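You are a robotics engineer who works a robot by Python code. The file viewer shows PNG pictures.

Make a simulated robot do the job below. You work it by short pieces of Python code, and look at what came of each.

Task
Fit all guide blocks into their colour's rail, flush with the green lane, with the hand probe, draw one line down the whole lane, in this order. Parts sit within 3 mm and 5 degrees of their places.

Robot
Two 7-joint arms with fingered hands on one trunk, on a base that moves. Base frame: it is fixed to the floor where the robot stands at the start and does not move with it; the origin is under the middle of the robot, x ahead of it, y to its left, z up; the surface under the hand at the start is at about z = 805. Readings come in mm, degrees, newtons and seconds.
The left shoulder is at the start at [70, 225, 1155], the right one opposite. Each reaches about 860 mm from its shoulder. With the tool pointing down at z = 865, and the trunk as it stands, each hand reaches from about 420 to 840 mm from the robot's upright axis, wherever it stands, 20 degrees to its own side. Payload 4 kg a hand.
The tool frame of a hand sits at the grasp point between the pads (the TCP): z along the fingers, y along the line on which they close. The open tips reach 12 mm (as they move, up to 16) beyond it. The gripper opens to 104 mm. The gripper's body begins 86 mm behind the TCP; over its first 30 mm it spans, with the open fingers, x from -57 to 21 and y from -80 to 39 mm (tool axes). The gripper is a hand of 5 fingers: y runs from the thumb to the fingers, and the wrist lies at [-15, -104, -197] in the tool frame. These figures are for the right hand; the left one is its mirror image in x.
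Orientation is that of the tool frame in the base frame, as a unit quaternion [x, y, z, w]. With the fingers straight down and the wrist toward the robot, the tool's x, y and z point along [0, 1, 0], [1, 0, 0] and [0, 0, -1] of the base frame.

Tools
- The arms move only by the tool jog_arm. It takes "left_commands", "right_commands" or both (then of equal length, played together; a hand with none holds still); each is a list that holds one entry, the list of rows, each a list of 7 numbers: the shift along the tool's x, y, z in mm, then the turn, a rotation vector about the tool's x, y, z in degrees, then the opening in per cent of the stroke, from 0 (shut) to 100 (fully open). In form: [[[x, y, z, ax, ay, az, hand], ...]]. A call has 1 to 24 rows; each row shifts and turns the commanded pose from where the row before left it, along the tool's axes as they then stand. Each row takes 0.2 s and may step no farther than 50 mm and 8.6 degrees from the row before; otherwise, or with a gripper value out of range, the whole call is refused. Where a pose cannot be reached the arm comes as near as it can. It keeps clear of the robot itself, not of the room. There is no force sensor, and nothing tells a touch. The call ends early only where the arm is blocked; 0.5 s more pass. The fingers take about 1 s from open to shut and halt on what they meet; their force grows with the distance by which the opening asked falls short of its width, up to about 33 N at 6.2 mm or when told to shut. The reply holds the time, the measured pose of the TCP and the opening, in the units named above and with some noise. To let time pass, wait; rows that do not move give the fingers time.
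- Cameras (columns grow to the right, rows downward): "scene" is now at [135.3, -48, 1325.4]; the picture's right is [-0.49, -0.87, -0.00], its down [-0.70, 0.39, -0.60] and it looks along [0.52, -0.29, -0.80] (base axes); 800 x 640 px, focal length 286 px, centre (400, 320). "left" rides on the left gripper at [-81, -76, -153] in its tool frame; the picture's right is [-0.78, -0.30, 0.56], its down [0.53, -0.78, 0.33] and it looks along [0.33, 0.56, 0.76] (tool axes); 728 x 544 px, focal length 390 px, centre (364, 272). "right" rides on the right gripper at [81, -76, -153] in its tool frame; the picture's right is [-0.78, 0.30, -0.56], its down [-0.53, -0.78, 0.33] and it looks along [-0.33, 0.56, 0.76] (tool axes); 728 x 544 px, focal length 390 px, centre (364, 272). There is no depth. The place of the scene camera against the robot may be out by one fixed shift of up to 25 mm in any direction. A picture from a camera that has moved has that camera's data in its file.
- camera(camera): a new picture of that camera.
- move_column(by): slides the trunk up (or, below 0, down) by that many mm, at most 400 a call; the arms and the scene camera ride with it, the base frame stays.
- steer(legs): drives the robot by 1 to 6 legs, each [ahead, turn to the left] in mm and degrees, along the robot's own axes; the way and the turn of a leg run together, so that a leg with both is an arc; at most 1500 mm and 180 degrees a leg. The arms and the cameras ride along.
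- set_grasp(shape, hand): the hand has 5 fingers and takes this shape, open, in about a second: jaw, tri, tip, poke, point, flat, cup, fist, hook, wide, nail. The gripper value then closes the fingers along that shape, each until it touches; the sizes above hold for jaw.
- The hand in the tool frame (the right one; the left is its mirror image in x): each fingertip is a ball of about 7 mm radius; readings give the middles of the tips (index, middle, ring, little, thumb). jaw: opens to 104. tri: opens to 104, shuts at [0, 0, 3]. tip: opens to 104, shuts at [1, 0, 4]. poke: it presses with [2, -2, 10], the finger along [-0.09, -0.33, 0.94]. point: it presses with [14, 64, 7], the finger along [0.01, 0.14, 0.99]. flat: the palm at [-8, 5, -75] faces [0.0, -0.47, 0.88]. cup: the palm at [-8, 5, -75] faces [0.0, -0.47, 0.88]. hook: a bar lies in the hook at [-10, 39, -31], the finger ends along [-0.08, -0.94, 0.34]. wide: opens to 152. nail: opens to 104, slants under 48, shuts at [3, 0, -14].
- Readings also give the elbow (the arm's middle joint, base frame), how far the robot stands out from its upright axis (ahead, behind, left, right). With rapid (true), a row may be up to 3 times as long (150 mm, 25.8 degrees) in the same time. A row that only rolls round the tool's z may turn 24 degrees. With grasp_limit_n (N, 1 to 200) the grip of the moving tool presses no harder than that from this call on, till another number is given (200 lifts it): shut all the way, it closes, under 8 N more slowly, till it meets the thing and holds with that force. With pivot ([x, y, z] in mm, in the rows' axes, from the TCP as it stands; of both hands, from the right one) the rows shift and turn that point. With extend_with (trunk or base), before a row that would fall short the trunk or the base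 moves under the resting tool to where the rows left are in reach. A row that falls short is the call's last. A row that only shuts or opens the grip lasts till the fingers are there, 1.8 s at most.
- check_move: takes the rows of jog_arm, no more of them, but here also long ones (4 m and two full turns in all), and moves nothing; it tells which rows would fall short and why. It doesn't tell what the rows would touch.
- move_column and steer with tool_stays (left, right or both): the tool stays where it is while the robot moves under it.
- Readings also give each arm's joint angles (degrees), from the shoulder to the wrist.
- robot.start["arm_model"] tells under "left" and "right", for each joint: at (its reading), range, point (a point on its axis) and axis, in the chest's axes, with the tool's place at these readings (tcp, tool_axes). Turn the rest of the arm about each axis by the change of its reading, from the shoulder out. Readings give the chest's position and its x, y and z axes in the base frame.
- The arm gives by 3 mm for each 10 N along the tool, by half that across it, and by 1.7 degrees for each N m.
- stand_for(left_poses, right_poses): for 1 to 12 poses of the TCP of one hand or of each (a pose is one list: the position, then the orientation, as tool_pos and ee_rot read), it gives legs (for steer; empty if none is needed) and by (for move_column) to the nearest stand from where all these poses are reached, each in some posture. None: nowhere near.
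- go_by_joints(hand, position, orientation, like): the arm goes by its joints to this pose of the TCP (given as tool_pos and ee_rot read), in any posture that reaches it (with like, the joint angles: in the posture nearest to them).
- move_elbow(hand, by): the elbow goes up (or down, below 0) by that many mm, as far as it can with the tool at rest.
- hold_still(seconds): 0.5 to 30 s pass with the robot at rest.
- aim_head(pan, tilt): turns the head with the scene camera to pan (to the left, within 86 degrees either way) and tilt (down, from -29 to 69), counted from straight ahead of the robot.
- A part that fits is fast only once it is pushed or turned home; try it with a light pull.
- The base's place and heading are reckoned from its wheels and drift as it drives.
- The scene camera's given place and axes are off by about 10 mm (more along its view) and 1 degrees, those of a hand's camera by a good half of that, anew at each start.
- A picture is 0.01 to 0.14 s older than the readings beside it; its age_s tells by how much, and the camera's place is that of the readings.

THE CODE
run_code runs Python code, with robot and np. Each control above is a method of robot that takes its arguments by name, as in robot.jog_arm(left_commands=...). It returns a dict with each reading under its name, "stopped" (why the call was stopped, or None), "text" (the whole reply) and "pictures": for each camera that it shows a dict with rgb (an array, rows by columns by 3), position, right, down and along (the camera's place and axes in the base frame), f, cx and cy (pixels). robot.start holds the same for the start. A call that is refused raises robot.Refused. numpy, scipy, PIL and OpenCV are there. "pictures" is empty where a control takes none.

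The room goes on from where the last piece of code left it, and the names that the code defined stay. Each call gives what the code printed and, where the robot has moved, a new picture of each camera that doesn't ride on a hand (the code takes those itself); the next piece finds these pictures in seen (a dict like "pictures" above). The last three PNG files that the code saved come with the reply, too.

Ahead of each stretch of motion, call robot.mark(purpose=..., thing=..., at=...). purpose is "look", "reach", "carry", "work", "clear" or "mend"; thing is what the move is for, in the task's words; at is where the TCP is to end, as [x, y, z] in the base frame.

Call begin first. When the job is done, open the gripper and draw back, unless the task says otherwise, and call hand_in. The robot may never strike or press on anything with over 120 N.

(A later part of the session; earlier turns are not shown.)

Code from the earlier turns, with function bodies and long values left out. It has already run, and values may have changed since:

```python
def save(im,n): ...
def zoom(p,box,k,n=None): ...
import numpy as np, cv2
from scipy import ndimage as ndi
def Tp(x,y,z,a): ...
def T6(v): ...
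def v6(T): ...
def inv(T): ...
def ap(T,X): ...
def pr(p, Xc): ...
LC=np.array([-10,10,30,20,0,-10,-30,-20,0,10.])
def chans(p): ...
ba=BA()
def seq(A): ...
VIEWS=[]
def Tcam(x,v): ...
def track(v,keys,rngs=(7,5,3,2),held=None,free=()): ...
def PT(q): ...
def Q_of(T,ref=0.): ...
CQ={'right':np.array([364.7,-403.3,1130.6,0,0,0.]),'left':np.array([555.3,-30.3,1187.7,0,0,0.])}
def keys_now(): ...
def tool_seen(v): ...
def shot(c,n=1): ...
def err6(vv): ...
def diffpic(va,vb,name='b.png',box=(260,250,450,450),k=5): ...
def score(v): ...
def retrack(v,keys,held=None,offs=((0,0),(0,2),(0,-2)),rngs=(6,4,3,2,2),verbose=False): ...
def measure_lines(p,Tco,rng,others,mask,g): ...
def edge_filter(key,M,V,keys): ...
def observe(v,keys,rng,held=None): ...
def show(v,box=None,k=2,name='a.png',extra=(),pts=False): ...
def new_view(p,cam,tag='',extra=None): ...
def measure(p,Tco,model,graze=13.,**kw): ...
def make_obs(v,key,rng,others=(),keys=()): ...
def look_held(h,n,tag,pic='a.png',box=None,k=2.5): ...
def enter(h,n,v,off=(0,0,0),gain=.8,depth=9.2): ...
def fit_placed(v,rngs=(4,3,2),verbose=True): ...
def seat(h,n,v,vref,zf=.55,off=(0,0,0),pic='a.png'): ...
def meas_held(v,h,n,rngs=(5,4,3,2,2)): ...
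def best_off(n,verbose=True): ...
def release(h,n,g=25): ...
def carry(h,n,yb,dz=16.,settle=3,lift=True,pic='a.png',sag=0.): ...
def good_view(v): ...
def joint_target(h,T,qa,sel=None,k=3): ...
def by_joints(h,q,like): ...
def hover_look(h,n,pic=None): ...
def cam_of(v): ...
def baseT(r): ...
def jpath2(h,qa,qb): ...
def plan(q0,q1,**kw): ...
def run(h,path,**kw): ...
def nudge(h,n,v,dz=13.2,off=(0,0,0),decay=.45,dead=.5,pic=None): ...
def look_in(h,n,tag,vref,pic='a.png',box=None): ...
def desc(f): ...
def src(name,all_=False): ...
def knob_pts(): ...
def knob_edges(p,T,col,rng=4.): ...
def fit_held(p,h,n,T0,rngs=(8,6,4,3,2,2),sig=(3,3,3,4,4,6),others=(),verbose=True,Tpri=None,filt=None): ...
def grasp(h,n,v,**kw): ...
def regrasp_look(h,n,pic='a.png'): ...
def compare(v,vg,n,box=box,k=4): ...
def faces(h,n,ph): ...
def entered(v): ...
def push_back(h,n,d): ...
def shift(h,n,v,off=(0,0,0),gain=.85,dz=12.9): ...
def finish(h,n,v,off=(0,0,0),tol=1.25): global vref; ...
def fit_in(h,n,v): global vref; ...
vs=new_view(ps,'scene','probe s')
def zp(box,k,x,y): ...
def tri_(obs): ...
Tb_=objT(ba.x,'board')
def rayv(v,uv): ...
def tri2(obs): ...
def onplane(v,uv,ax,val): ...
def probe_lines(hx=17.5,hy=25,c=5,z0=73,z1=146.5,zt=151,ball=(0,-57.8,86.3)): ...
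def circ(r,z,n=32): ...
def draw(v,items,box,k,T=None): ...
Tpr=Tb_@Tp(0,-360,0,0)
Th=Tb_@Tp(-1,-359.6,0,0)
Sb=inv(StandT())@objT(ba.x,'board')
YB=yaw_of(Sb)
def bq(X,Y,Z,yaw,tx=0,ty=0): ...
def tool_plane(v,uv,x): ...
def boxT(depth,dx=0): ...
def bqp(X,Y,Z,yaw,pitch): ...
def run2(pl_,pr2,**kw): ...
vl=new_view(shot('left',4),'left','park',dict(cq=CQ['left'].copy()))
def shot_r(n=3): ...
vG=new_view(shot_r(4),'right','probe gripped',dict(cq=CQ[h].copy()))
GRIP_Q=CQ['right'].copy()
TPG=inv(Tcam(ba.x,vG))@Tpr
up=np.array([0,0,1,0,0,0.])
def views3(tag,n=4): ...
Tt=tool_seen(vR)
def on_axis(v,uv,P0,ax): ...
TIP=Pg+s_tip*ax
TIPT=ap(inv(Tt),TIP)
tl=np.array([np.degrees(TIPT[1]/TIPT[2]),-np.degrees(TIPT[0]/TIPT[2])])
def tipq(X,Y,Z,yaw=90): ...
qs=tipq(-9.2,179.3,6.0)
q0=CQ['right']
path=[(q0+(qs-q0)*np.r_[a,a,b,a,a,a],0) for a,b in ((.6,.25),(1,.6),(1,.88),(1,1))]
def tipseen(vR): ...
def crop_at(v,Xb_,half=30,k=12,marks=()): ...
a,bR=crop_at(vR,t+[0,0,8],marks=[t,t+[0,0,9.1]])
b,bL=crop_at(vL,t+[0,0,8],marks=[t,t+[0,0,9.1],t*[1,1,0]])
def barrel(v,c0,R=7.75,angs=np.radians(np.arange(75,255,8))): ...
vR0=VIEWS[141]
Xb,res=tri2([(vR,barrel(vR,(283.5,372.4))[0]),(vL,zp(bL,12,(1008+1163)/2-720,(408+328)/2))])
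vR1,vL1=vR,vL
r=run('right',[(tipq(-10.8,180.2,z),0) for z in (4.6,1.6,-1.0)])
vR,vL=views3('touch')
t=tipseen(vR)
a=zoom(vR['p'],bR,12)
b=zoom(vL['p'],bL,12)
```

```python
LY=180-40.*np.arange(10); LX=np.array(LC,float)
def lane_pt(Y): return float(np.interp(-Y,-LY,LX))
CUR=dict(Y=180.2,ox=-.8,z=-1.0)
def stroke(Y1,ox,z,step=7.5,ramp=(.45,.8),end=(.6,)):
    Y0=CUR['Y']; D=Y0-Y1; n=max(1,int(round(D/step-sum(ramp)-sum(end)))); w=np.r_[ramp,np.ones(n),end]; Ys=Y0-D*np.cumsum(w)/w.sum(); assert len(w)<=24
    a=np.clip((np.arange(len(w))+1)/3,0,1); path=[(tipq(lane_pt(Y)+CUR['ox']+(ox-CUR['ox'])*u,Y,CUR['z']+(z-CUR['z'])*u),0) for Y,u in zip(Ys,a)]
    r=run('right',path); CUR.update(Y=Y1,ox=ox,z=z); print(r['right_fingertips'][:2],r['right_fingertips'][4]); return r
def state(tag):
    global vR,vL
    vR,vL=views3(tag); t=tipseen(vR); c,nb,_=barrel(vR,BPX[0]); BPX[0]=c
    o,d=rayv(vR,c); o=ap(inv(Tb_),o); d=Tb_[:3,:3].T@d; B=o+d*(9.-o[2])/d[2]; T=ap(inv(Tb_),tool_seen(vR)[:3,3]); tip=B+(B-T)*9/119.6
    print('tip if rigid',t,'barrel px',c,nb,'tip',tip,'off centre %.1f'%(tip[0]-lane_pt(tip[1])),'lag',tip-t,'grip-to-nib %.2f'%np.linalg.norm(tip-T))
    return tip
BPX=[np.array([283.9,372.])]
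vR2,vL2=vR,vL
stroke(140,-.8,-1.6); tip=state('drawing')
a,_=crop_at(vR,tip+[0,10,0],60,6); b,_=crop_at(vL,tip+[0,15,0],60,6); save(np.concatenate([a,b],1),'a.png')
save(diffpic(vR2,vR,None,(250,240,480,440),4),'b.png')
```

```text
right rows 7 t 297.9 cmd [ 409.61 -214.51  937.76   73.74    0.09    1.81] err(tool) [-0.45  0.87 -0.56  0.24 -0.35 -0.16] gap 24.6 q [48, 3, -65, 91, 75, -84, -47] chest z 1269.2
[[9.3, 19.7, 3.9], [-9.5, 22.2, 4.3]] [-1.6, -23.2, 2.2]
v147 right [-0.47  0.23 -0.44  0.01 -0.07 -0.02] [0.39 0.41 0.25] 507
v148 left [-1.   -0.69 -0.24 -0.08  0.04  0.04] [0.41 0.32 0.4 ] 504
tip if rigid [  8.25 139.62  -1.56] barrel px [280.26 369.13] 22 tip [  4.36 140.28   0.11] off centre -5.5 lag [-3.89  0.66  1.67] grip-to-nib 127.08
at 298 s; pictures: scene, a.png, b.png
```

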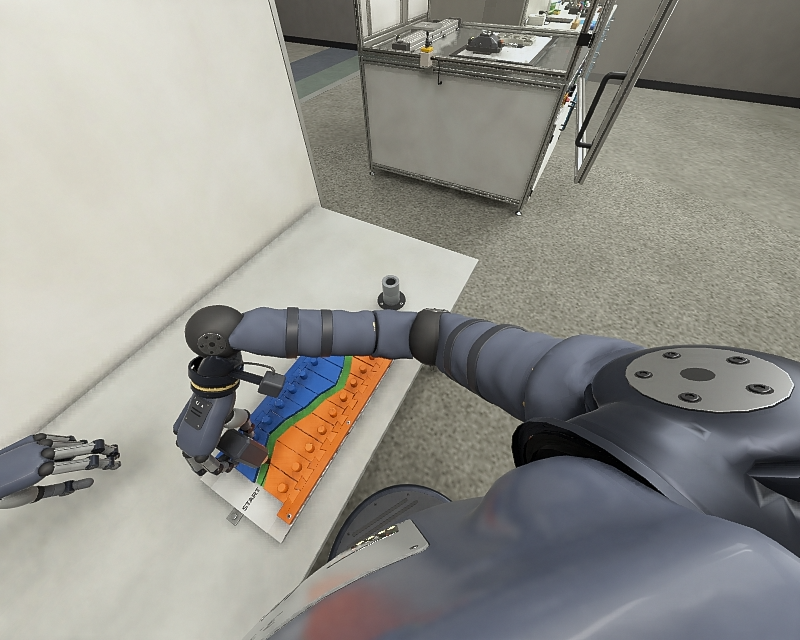

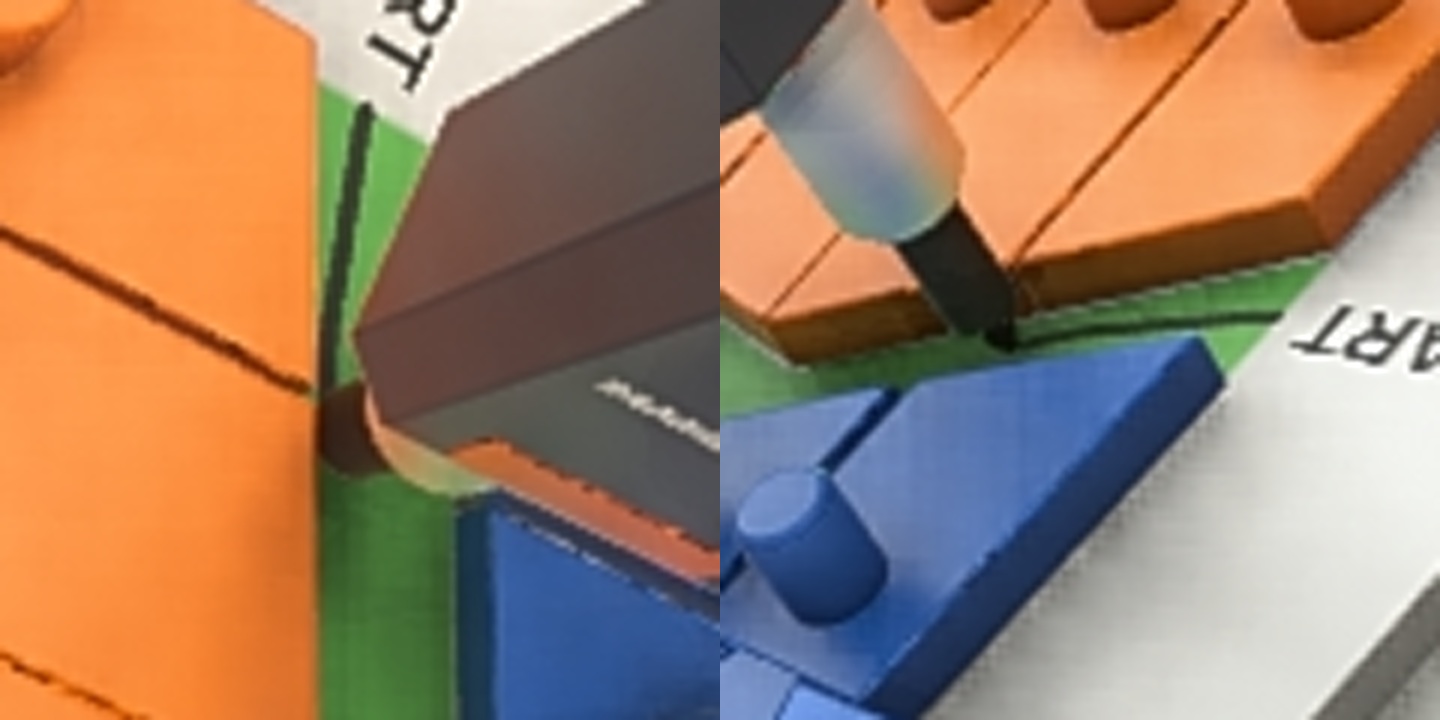

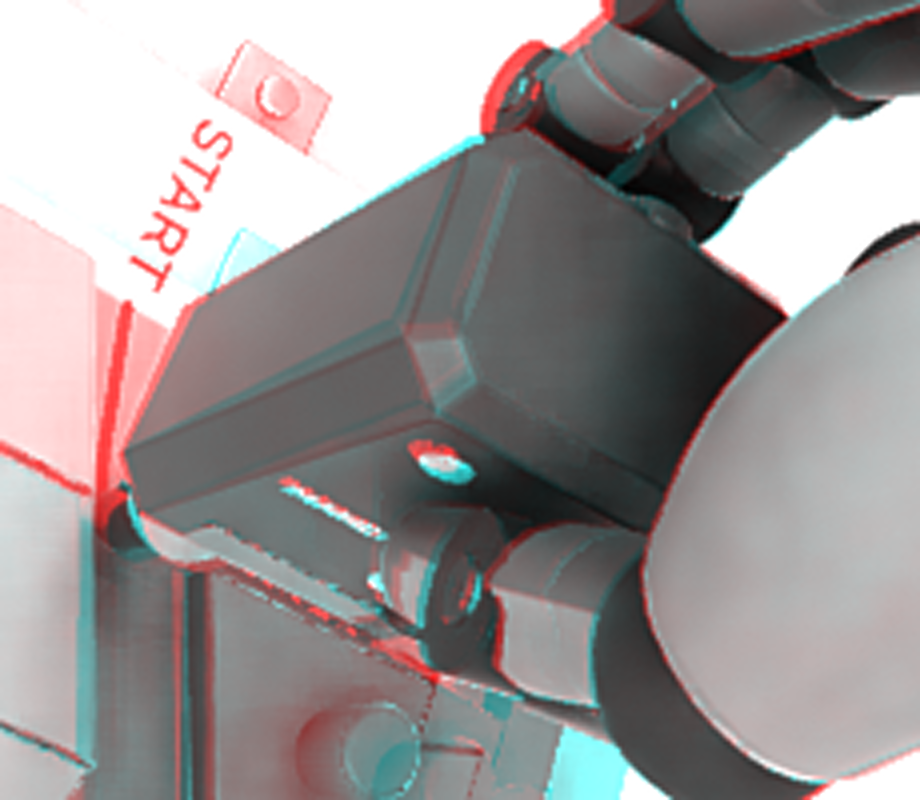

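```python
YY=np.arange(200,-200.01,-.5)
XX=np.interp(-YY,-np.r_[220,LY,-220],np.r_[-30,LX,20])
def replan(tip,Y1,z,bias=0.,conv=32.,step=7.5,kyaw=.75,endslow=True):
    global TIPT
    tt=ap(inv(tool_seen(vR))@Tb_,tip); TIPT=np.r_[tt[:2]*128.64/tt[2],128.64]
    c0=ap(inv(Sb)@PT(CQ['right']),TIPT); y0=CQ['right'][3]-YB; print('cmd tip now',c0,'yaw',y0,'TIPT',TIPT)
    Xs=ndi.gaussian_filter1d(XX,4/.5,mode='nearest'); off0=c0[0]-np.interp(-c0[1],-YY,Xs)
    u=np.clip((c0[1]-YY)/conv,0,1); Xp=Xs+bias+(off0-bias)*(1-u*u*(3-2*u))
    th=ndi.gaussian_filter1d(np.degrees(np.arctan(np.gradient(Xp,.5))),9/.5,mode='nearest')
    D=c0[1]-Y1; ramp=(.35,.7); end=(.65,.35) if endslow else (.6,); n=max(1,int(round(D/step-sum(ramp)-sum(end)))); w=np.r_[ramp,np.ones(n),end]; Ys=c0[1]-D*np.cumsum(w)/w.sum(); assert len(w)<=24
    path=[]; y=y0
    for i,Y in enumerate(Ys):
        y+=np.clip(90+kyaw*np.interp(-Y,-YY,th)-y,-6.5,6.5); a=min(1,(i+1)/4)
        path.append((tipq(np.interp(-Y,-YY,Xp),Y,c0[2]+(z-c0[2])*a,y),0))
    print(np.array([np.r_[ap(inv(Sb)@PT(q),TIPT),q[3]-YB] for q,g in path]).round(1).T)
    return path
path=replan(tip,70,-1.9,bias=.5)
vR2=vR; r=run('right',path); print(r['right_fingertips'][:2],r['right_fingertips'][4]); tip=state('drawing')
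a,_=crop_at(vR,tip+[0,35,0],90,4); b,_=crop_at(vL,tip+[0,40,0],90,4); save(np.concatenate([a,b],1),'a.png')
save(diffpic(vR2,vR,None,(250,240,480,440),4),'b.png')
```

```text
cmd tip now [  5.28 140.68  -1.47] yaw 90.0 TIPT [ -0.14   0.89 128.64]
[[  6.7  10.2  15.7  21.3  26.   29.1  28.8  26.9  25.   23.7  23. ]
 [138.  132.5 124.7 116.9 109.1 101.2  93.4  85.6  77.8  72.7  70. ]
 [ -1.6  -1.7  -1.8  -1.9  -1.9  -1.9  -1.9  -1.9  -1.9  -1.9  -1.9]
 [ 96.5 103.  109.5 112.9 106.9 100.4  93.9  87.4  80.9  78.6  78. ]]
right rows 11 t 300.9 cmd [ 406.39 -288.03  937.33   61.75    0.09    1.81] err(tool) [-1.33 -0.02 -1.81 -0.2   0.11 -0.13] gap 25.0 q [50, 12, -63, 92, 77, -79, -44] chest z 1270.2
[[6.9, 21.4, 4.4], [-11.1, 20.6, 2.0]] [1.9, -22.9, 3.6]
v149 right [-0.38  0.58  0.01 -0.   -0.05 -0.07] [0.34 0.35 0.19] 493
v150 left [-1.04 -0.37  0.06 -0.04  0.05  0.04] [0.43 0.33 0.42] 482
tip if rigid [22.71 69.56 -2.48] barrel px [284.19 370.12] 21 tip [25.65 69.32  0.19] off centre 3.3 lag [ 2.94 -0.24  2.67] grip-to-nib 125.91
at 301 s; pictures: scene, a.png, b.png
```

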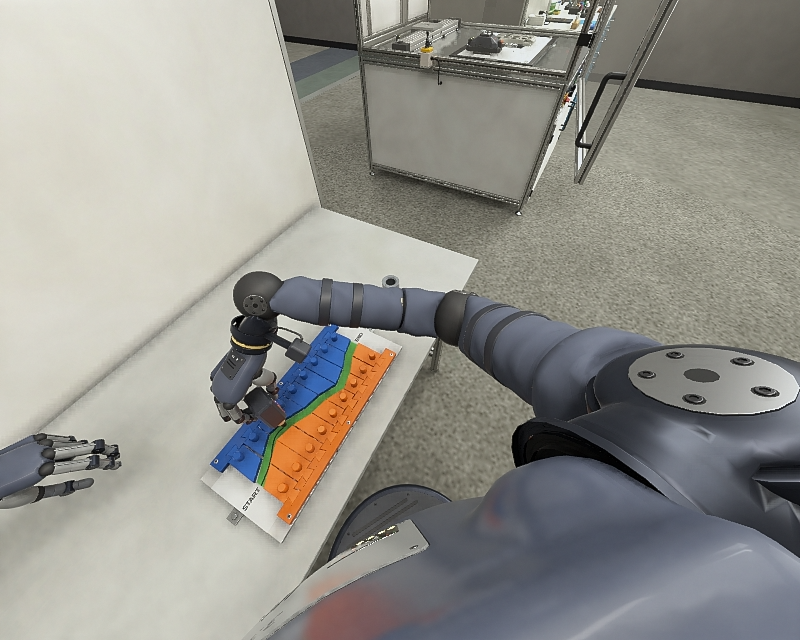

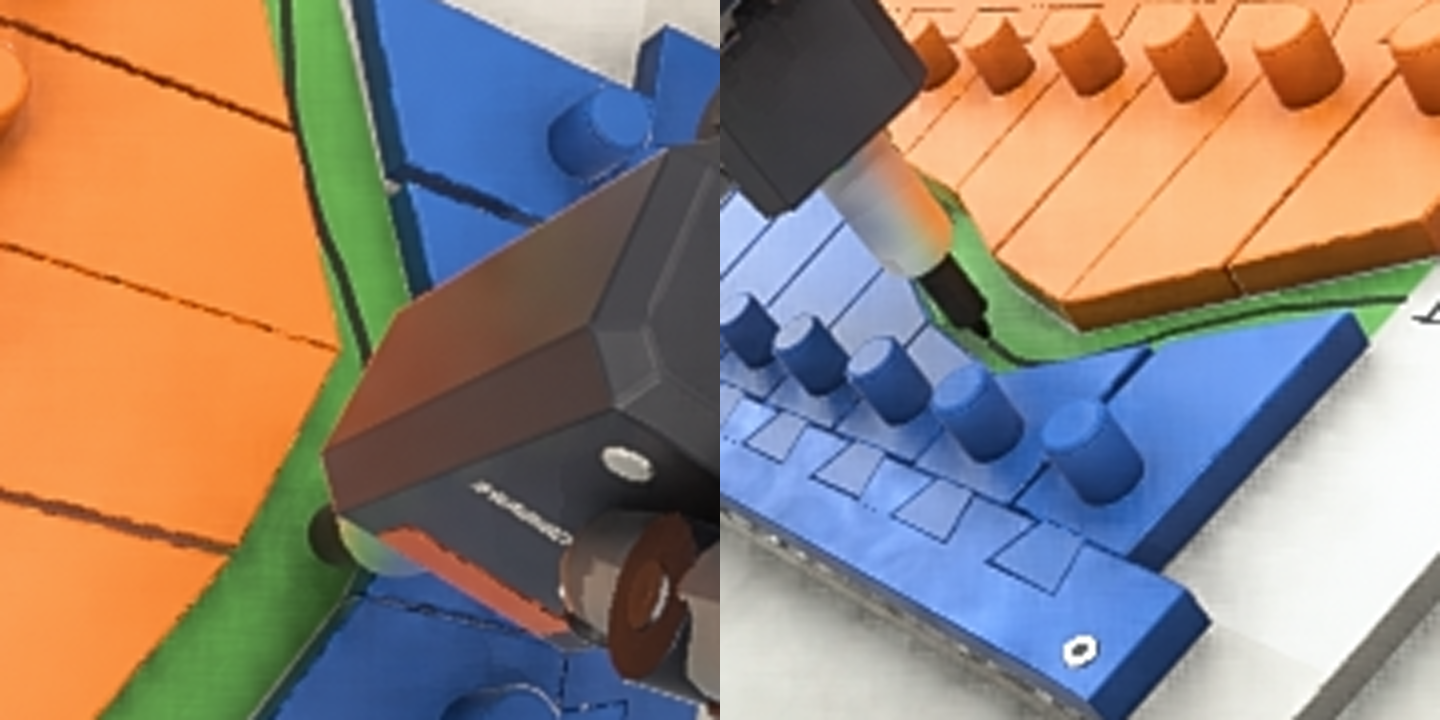

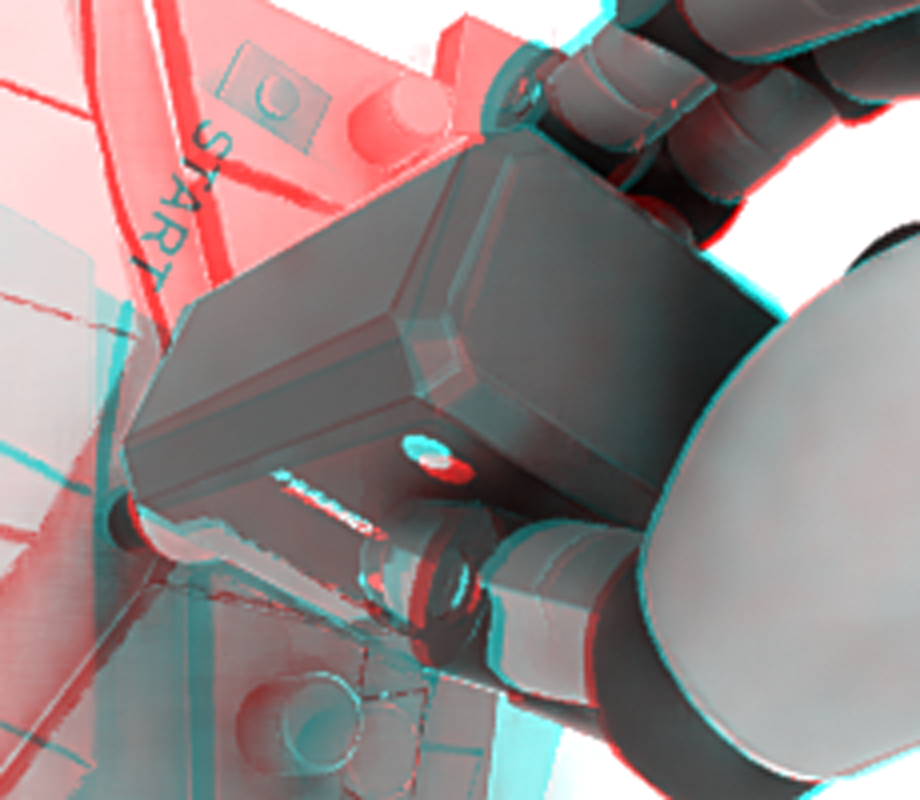

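```python
def replan(tip,Y1,dz,bias=0.,conv=32.,step=8.,kyaw=.9,endslow=True):
    global TIPT
    tt=ap(inv(tool_seen(vR))@Tb_,tip); TIPT=np.r_[tt[:2]*128.64/tt[2],128.64]
    c0=ap(inv(Sb)@PT(CQ['right']),TIPT); y0=CQ['right'][3]-YB; print('cmd tip now',c0,'yaw',y0,'TIPT',TIPT)
    Xs=ndi.gaussian_filter1d(XX,4/.5,mode='nearest'); off0=c0[0]-np.interp(-c0[1],-YY,Xs)
    u=np.clip((c0[1]-YY)/conv,0,1); Xp=Xs+bias+(off0-bias)*(1-u*u*(3-2*u))
    th=ndi.gaussian_filter1d(np.degrees(np.arctan(np.gradient(Xp,.5))),12/.5,mode='nearest')
    D=c0[1]-Y1; ramp=(.35,.7); end=(.65,.35) if endslow else (.6,); n=max(1,int(round(D/step-sum(ramp)-sum(end)))); w=np.r_[ramp,np.ones(n),end]; Ys=c0[1]-D*np.cumsum(w)/w.sum(); assert len(w)<=24
    path=[]; y=y0
    for i,Y in enumerate(Ys):
        y+=np.clip(90+kyaw*np.interp(-Y,-YY,th)-y,-6.5,6.5); a=.3*min(1,(i+1)/2)+.7*(i+1)/len(w)
        path.append((tipq(np.interp(-Y,-YY,Xp),Y,c0[2]+dz*a,y),0))
    print(np.array([np.r_[ap(inv(Sb)@PT(q),TIPT),q[3]-YB] for q,g in path]).round(1).T)
    return path
path=replan(tip,-42,-1.8,bias=-.8)
vR2=vR; r=run('right',path); print(r['right_fingertips'][:2],r['right_fingertips'][4]); tip=state('drawing')
a,_=crop_at(vR,tip+[10,45,0],90,4); b,_=crop_at(vL,tip+[15,60,0],60,6); save(np.concatenate([a,b],1),'a.png')
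save(diffpic(vR2,vR,None,(250,240,480,440),4),'b.png')
```

```text
cmd tip now [25.91 69.79 -1.99] yaw 78.01049788389531 TIPT [ -3.03   1.29 128.64]
[[ 25.1  22.9  18.   12.6   8.    4.    0.3  -2.4  -4.4  -6.4  -8.3 -10.5 -13.9 -17.8 -20.4 -21.8]
 [ 67.   61.4  53.5  45.5  37.6  29.6  21.7  13.7   5.7  -2.2 -10.2 -18.1 -26.1 -34.  -39.2 -42. ]
 [ -2.3  -2.7  -2.8  -2.8  -2.9  -3.   -3.1  -3.2  -3.2  -3.3  -3.4  -3.5  -3.6  -3.6  -3.7  -3.8]
 [ 71.5  67.9  64.6  63.7  64.9  67.6  70.7  73.7  75.6  76.   74.8  72.3  69.7  68.3  68.6  69.3]]
right rows 16 t 304.6 cmd [ 329.05 -382.03  935.53   53.01    0.09    1.81] err(tool) [ 1.07  0.63 -0.94 -0.05 -0.25 -0.27] gap 24.4 q [46, 31, -57, 102, 82, -78, -45] chest z 1269.5
[[9.1, 20.9, 4.0], [-7.8, 20.8, 3.3]] [0.0, -22.9, 3.2]
v151 right [ 0.56  1.35 -0.11  0.02 -0.01 -0.03] [0.34 0.34 0.2 ] 557
v152 left [-1.07 -0.49  0.06 -0.05  0.06  0.04] [0.42 0.31 0.4 ] 566
tip if rigid [-22.68 -42.38  -3.2 ] barrel px [281.47 366.41] 23 tip [-25.37 -39.97   0.24] off centre -5.4 lag [-2.69  2.41  3.43] grip-to-nib 125.33
at 305 s; pictures: scene, a.png, b.png
```

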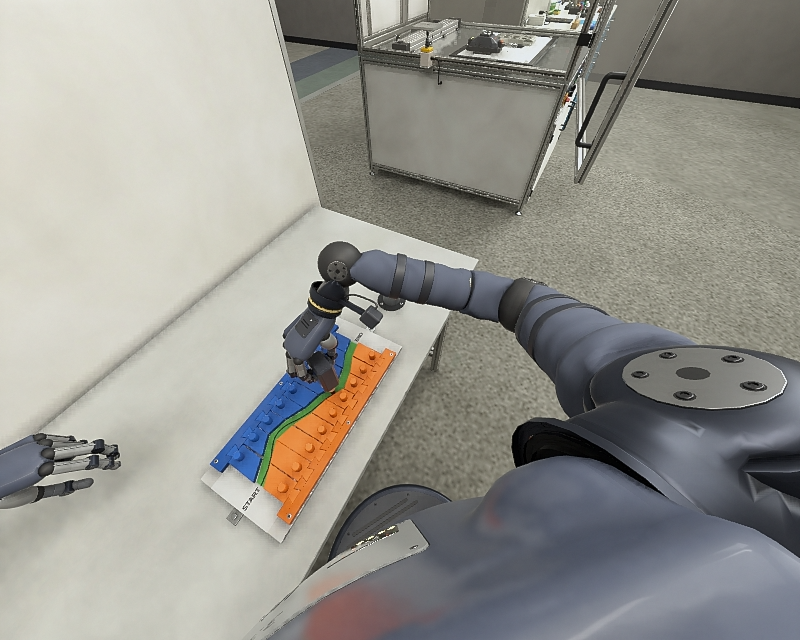

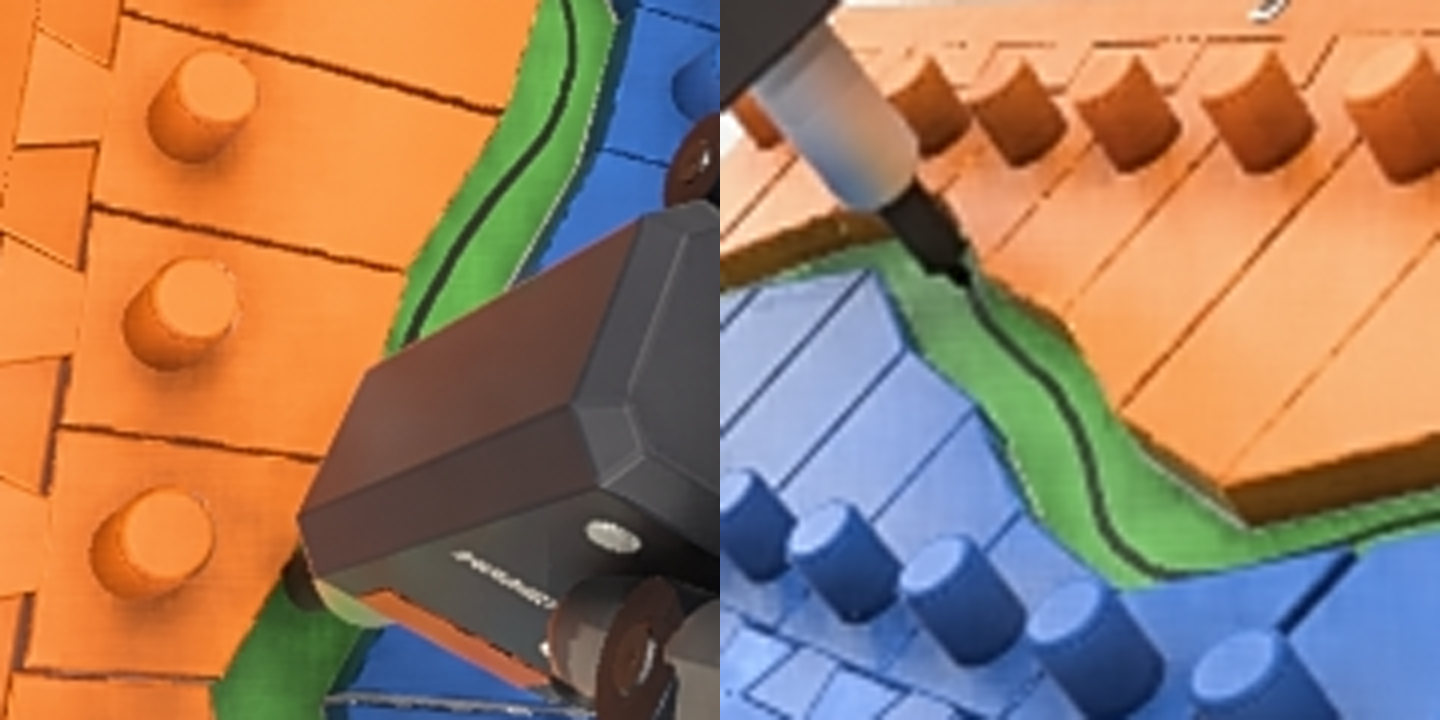

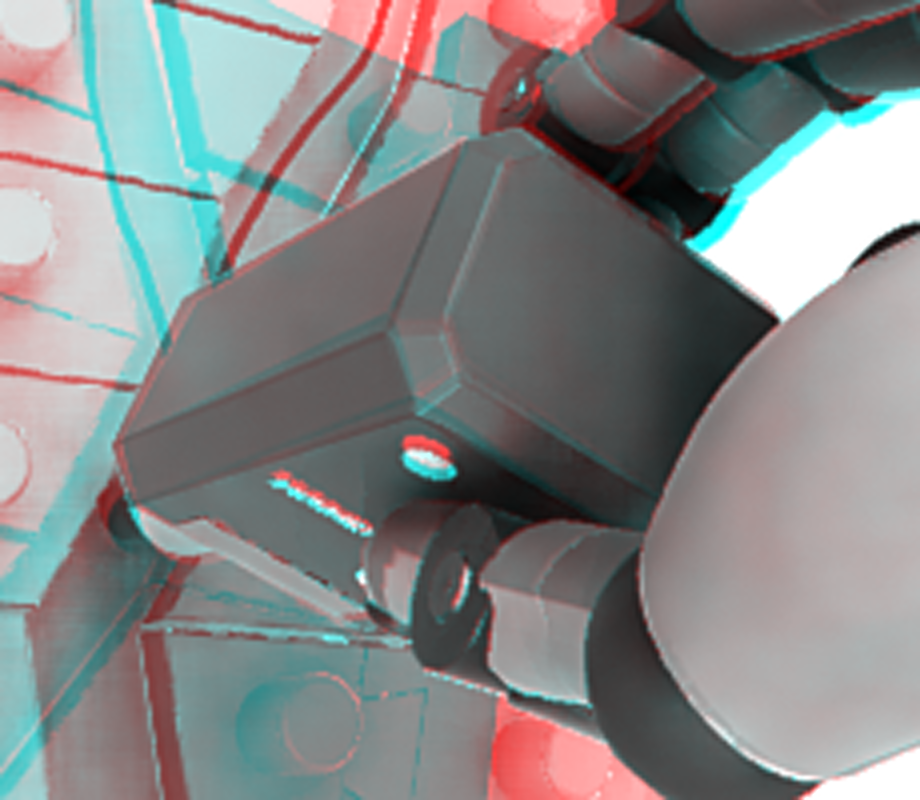

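```python
path=replan(tip,-178.6,-.8,bias=1.0,conv=26.,kyaw=.9)
vR2=vR; r=run('right',path); print(r['right_fingertips'][:2],r['right_fingertips'][4]); tip=state('drawing')
a,_=crop_at(vR,tip+[-10,45,0],90,4); b,_=crop_at(vL,tip+[-10,60,0],45,8); save(np.concatenate([a,b],1),'a.png')
ps=shot('scene',4); save(zoom(ps,(300,290,420,420),7),'b.png')
```

```text
cmd tip now [-24.56 -39.47  -3.68] yaw 69.27261236311655 TIPT [  0.44   2.68 128.64]
[[ -25.8  -27.4  -28.5  -27.7  -25.9  -23.8  -21.8  -19.6  -16.4  -12.3   -8.3   -4.2   -0.3    2.5    4.5    6.6    8.6    9.9   10.6]
 [ -42.3  -48.   -56.2  -64.4  -72.5  -80.7  -88.8  -97.  -105.2 -113.3 -121.5 -129.6 -137.8 -146.  -154.1 -162.3 -170.4 -175.7 -178.6]
 [  -3.8   -4.    -4.    -4.    -4.1   -4.1   -4.1   -4.2   -4.2   -4.2   -4.2   -4.3   -4.3   -4.3   -4.4   -4.4   -4.4   -4.5   -4.5]
 [  75.5   80.1   86.6   93.1   99.6  102.4  104.6  107.2  110.1  112.1  112.6  111.5  109.1  106.3  104.2  103.1  102.6  102.4  102.2]]
right rows 19 t 308.9 cmd [ 326.1  -523.55  934.73   85.97    0.09    1.81] err(tool) [ 0.17  0.44 -1.16 -0.14  0.03 -0.13] gap 24.2 q [61, 22, -58, 62, 94, -102, -99] chest z 1269.5
[[9.1, 20.9, 4.0], [-8.8, 21.2, 3.6]] [0.0, -22.9, 3.2]
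v153 right [-1.18  1.3   0.22  0.    0.09  0.02] [0.31 0.3  0.18] 578
v154 left [-1.08 -0.55 -0.05 -0.07  0.06  0.04] [0.41 0.3  0.39] 612
tip if rigid [  10.17 -178.72   -4.07] barrel px [278.51 364.38] 23 tip [   7.28 -179.43    0.31] off centre -2.6 lag [-2.88 -0.71  4.37] grip-to-nib 124.44
at 309 s; pictures: scene, a.png, b.png
```

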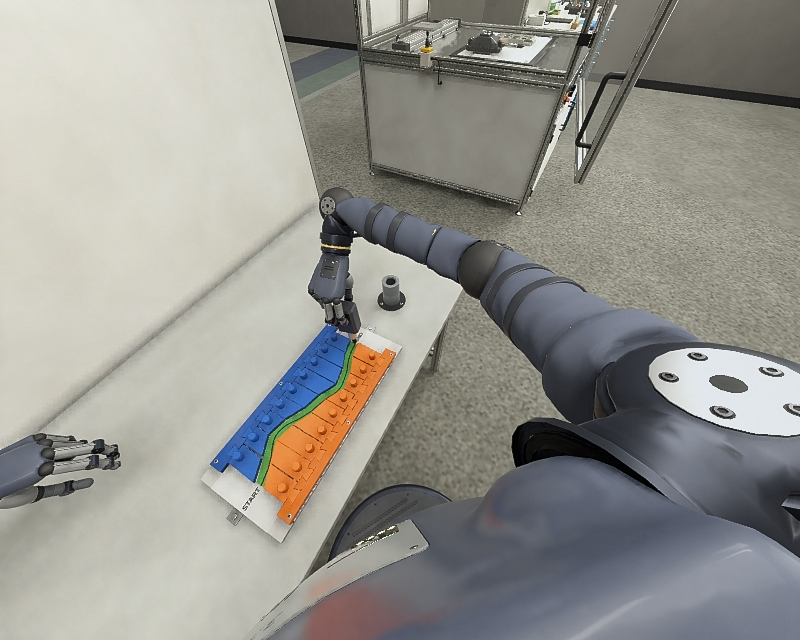

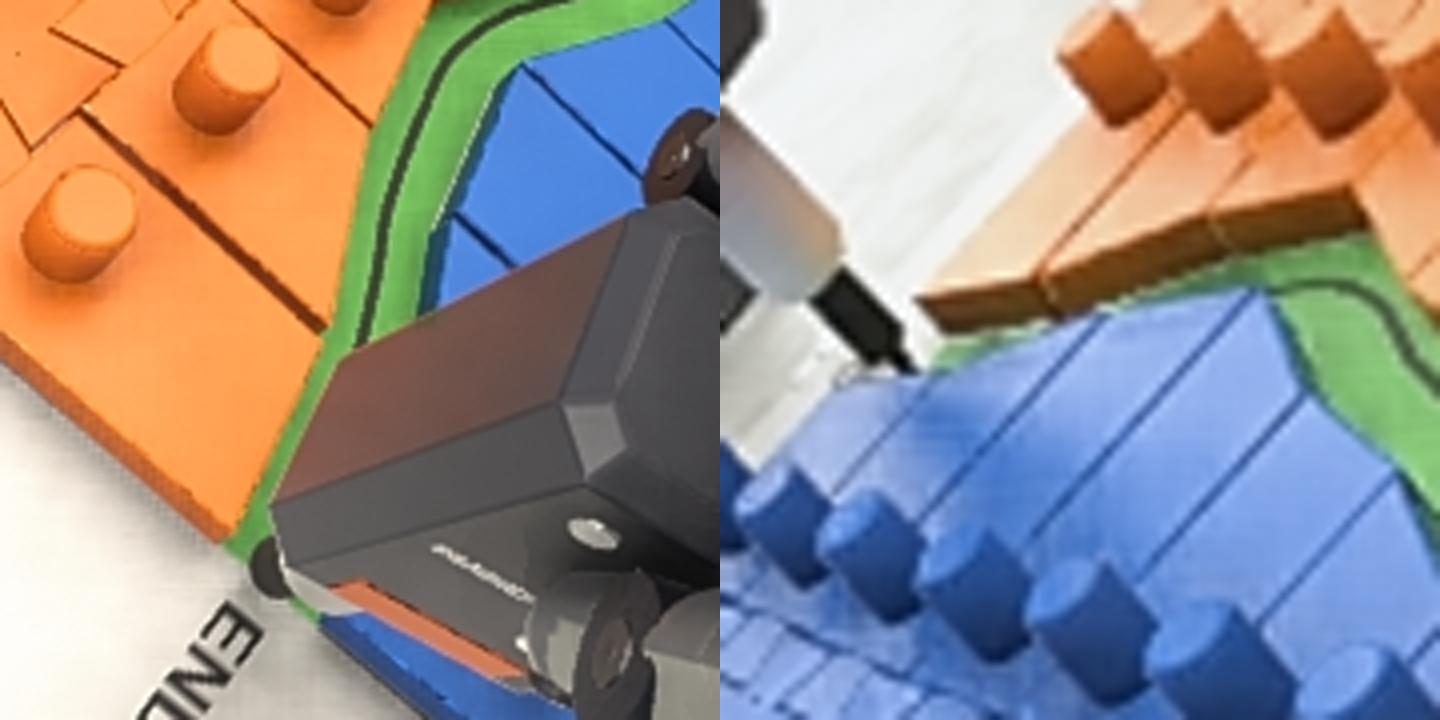

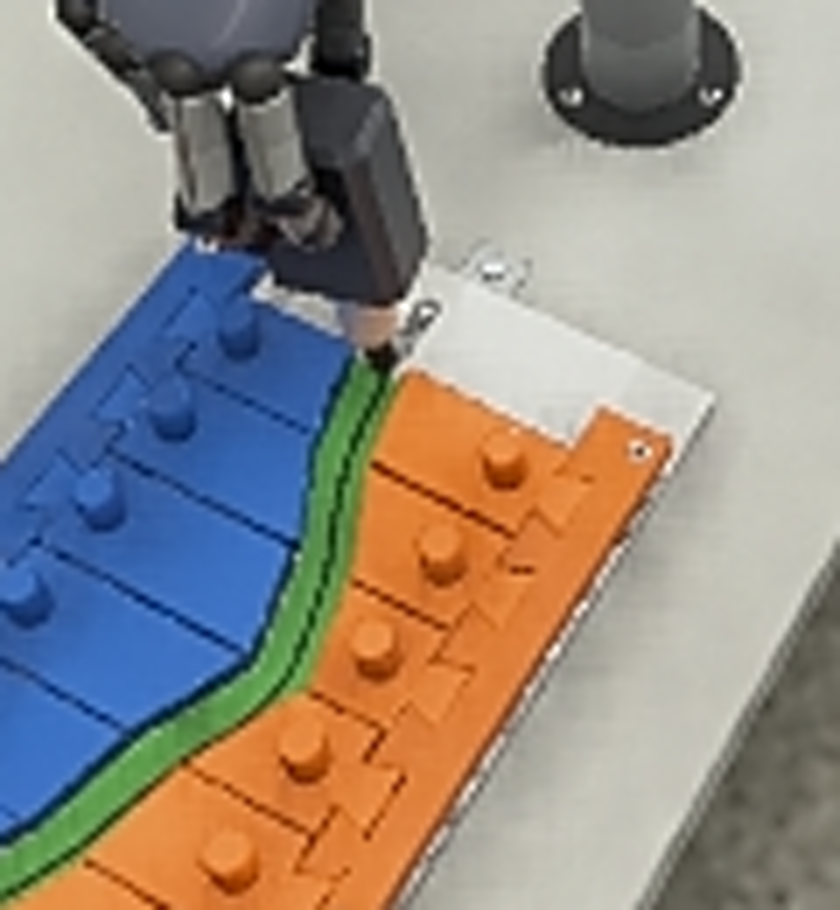

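```python
tt=ap(inv(tool_seen(vR))@Tb_,tip); print(tt)
q0=CQ['right']; TIPT=np.array([.5,2.5,125.]); tl=np.array([np.degrees(TIPT[1]/TIPT[2]),-np.degrees(TIPT[0]/TIPT[2])])
q1=tipq(-.5,-360,88,0); print(ap(inv(Sb)@PT(q1),TIPT),q1)
qa=q0+up*7
path=[(qa,0)]+plan(qa,q1,via=[q0[:3]+[0,0,62],q1[:3]+Sb[:3,:3]@[0,35,16]],g0=0,g1=0,hold0=18,hold1=10,r=22,vend=6,v0=14,vmax=36)+[(q1,0)]
print(np.array([np.r_[ap(inv(Sb)@PT(q),TIPT),q[3]-YB] for q,g in path]).round(0).T)
robot.mark(purpose='carry',thing='hand probe back to its holder',at=[float(x) for x in GRIP_Q[:3]])
r=run('right',path); print(r['right_fingertips'])
vR,vL=views3('over holder')
it=[(Th,circ(23.5,72)+circ(15,72)+circ(42,-6),(0,255,255))]
save(np.concatenate([zoom(vR['p'],(200,300,340,440),5),draw(vR,it,(200,300,340,440),5)],1),'a.png')
ps=shot('scene',6); vS=new_view(ps,'scene','over holder'); ba.add(vS['key'],ba.x[vs['key']].copy(),np.array([3,3,3,.2,.2,.2])); track(vS,keys_now(),(4,3,2,2))
save(np.concatenate([zoom(ps,(360,230,420,320),8),zoom(vL['p'],(260,70,350,160),8)],1),'b.png')
```

```text
[  3.54   2.61 124.36]
[  -0.5 -360.    88. ] [ 260.28 -691.78 1023.68  -16.26    1.15   -0.23]
[[  11.   11.   11.   11.   10.    9.    8.    7.    5.    4.    2.    1.   -0.   -0.   -1.   -1.]
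 [-179. -179. -179. -187. -202. -218. -234. -250. -267. -283. -300. -316. -334. -350. -360. -360.]
 [   6.   29.   46.   60.   68.   73.   78.   83.   87.   92.   97.  100.   99.   93.   88.   88.]
 [ 102.  100.   92.   83.   75.   67.   59.   50.   42.   34.   25.   17.    9.    1.   -0.   -0.]]
right rows 16 t 312.8 cmd [ 260.28 -691.78 1023.68  -16.26    1.15   -0.23] err(tool) [-0.19 -0.23 -0.02  0.02 -0.19 -0.16] gap 24.3 q [55, 51, -45, 87, 72, -68, -8] chest z 1270.3
[[9.1, 20.9, 4.0], [-10.3, 21.1, 4.4], [-25.7, -4.4, -65.6], [-37.6, -5.8, -69.1], [1.1, -23.3, 3.1]]
v155 right [-0.03  0.33  0.46  0.    0.01 -0.05] [0.64 0.56 0.68] 164
v156 left [-1.08 -0.52 -0.15 -0.07  0.04  0.04] [0.41 0.3  0.4 ] 616
at 313 s; pictures: scene, a.png, b.png
```

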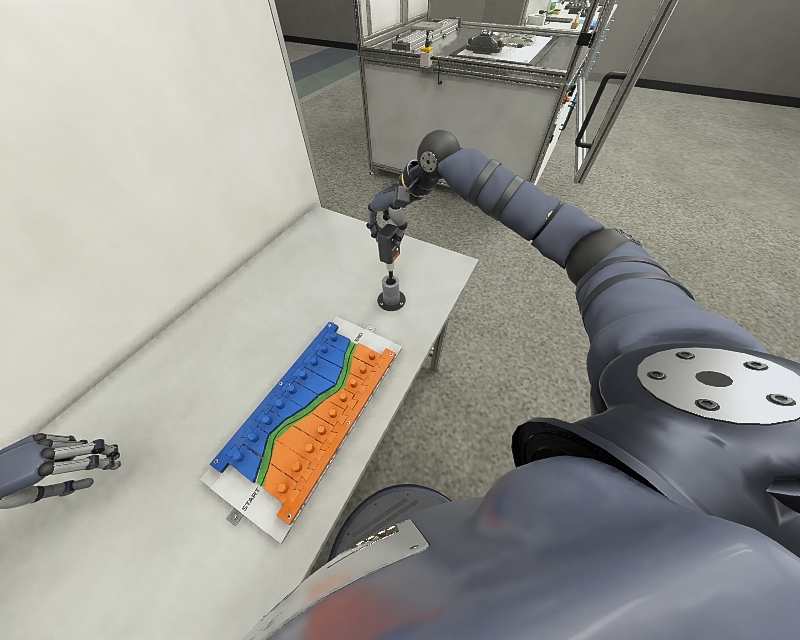

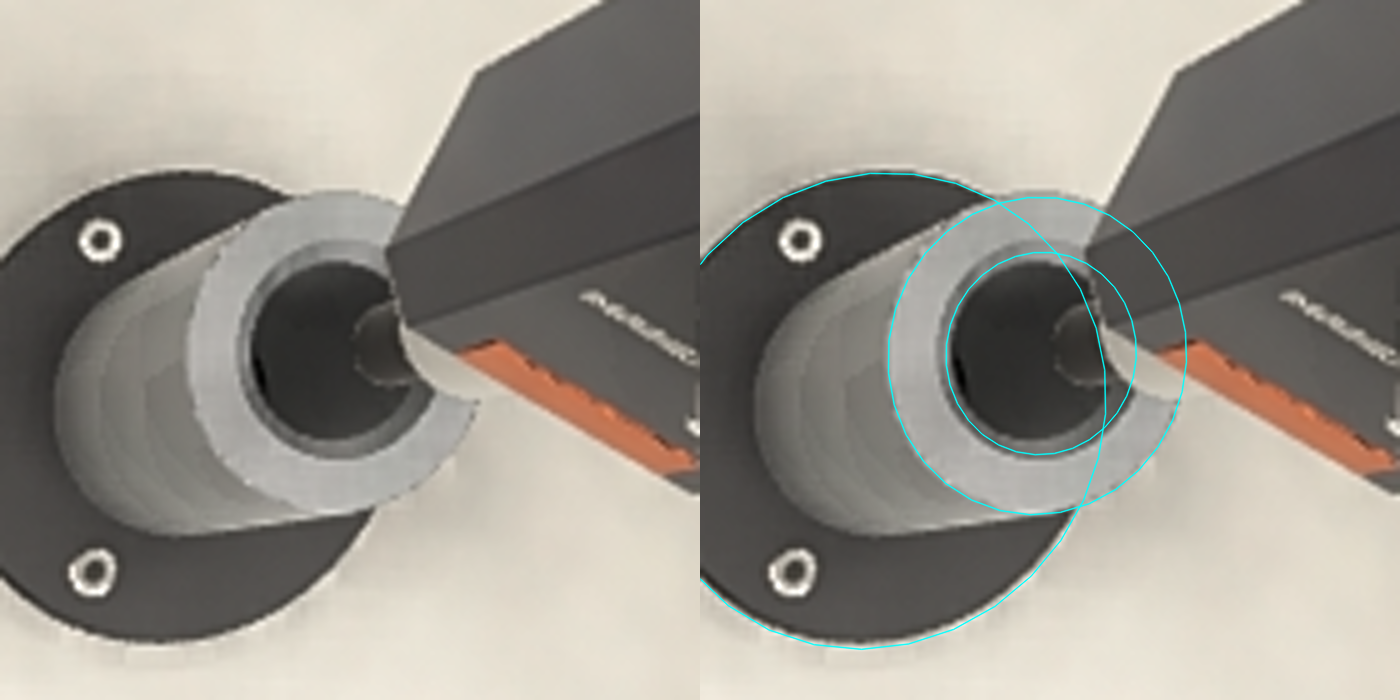

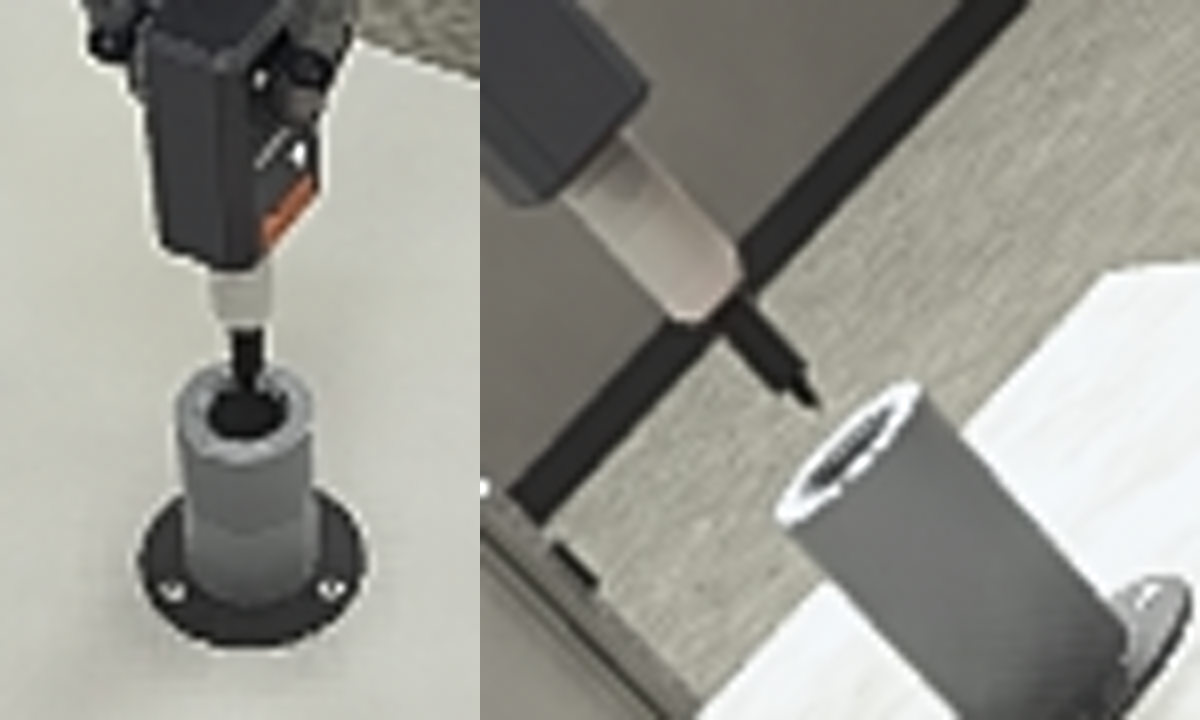

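```python
T=ap(inv(Tb_),tool_seen(vR)[:3,3]); bx=(200,300)
hole=onplane(vR,zp(bx,5,340,351),2,72); Bz=T[2]-115.8; B=onplane(vR,zp(bx,5,395,344),2,Bz); print('tool',T,'hole',hole,'barrel',B)
Xb,res=tri2([(vR,zp(bx,5,395,344)),(vL,zp((260,70),8,793-480,379))]); print('barrel tri',ap(inv(Tb_),Xb),res)
Xh,res=tri2([(vR,zp(bx,5,340,351)),(vL,zp((260,70),8,849-480,452))]); print('hole tri',ap(inv(Tb_),Xh),res)
# whole probe in the hand: overlay of the box as it was gripped, moved by the creep
Tn=Tcam(ba.x,vR)@TPG; print('as gripped',v6(inv(Tb_)@Tn))
save(np.concatenate([diffpic(vG,vR,None,(250,240,480,440),3),draw(vR,[(Tb_@Tp(B[0],B[1],B[2]-5.7,0),probe_lines(18,26,6)+circ(12,34)+circ(6.1,5.7),(255,255,0))],(250,240,480,440),3)],1),'a.png')
```

```text
tool [  -0.94 -360.18  211.76] hole [  -1.2  -359.11   72.  ] barrel [  -3.16 -359.11   95.96]
barrel tri [  -1.99 -360.46   91.47] [array([-0.11,  0.11]), array([-0.05,  0.02])]
hole tri [  -0.55 -359.59   70.7 ] [array([ 0.29, -0.3 ]), array([ 0.14, -0.06])]
as gripped [  -2.58 -361.17   86.46   -0.42    1.08    0.09]
at 313 s; pictures: a.png
```

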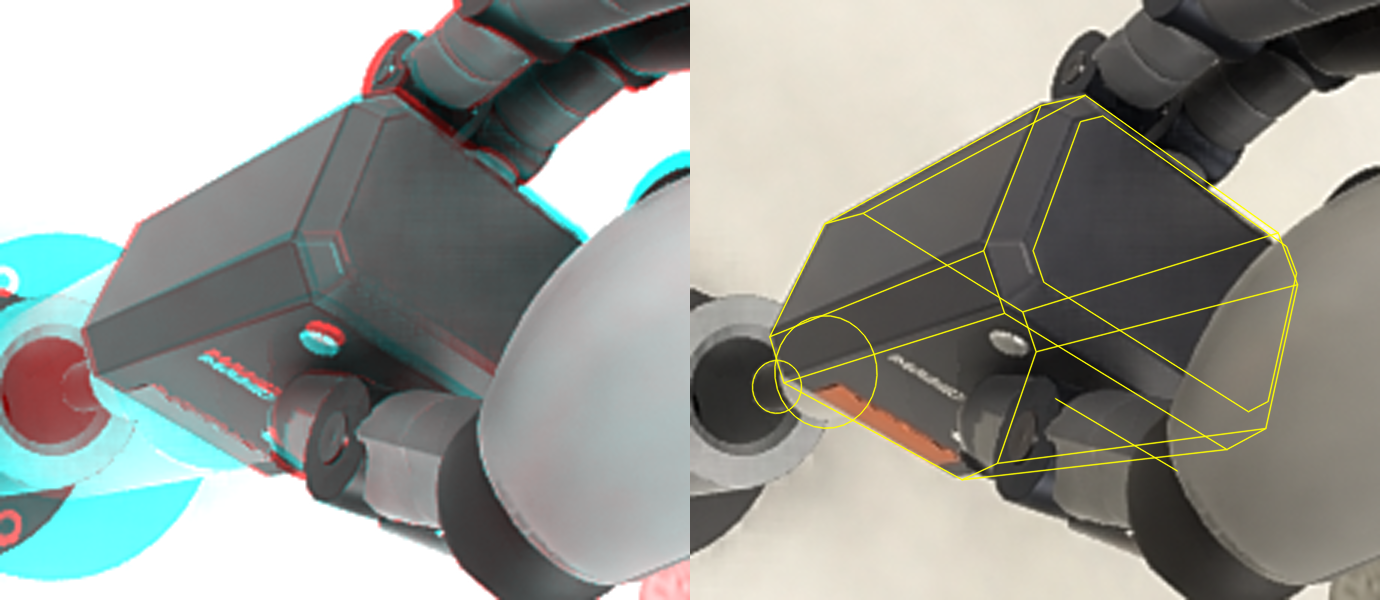

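```python
q0=CQ['right']; d=Sb[:3,:3]@np.array([1.3,.5,0]); z0=bq(0,0,0,0)[2]
q1=q0+np.r_[d,0,-.4,.1]; q1[2]=z0+126.0
path=[]
for z,a in ((204,.7),(188,1),(171,1),(160,1),(149,1),(138,1),(130,1),(126,1)):
    q=q0+(q1-q0)*a; q[2]=z0+z; path.append((q,0))
r=run('right',path); print(r['right_fingertips'])
vR,vL=views3('in holder'); print('tool',ap(inv(Tb_),tool_seen(vR)[:3,3]))
it=[(Tpr,probe_lines(18,26,6),(255,255,0)),(Th,circ(23.5,72),(0,255,255))]
save(np.concatenate([diffpic(vG,vR,None,(200,240,480,450),2.6),draw(vR,it,(200,240,480,450),2.6)],1),'a.png')
save(np.concatenate([zoom(vl['p'],(260,70,370,180),6),zoom(vL['p'],(260,70,370,180),6)],1),'b.png')
```

```text
right rows 8 t 314.8 cmd [ 261.67 -691.67  936.65  -16.26    0.75   -0.13] err(tool) [ 0.8   0.   -0.45 -0.13 -0.12 -0.16] gap 24.2 q [48, 49, -48, 83, 70, -58, -11] chest z 1270.2
[[9.1, 20.9, 4.0], [-9.2, 20.6, 3.5], [-25.7, -4.4, -65.6], [-37.6, -5.8, -69.1], [0.7, -23.0, 3.0]]
v158 right [-0.09  0.18  0.32 -0.08 -0.    0.03] [0.54 0.45 0.56] 178
v159 left [-1.13 -0.41 -0.11 -0.06  0.04  0.05] [0.41 0.3  0.4 ] 613
tool [  -0.25 -358.78  126.33]
at 315 s; pictures: scene, a.png, b.png
```

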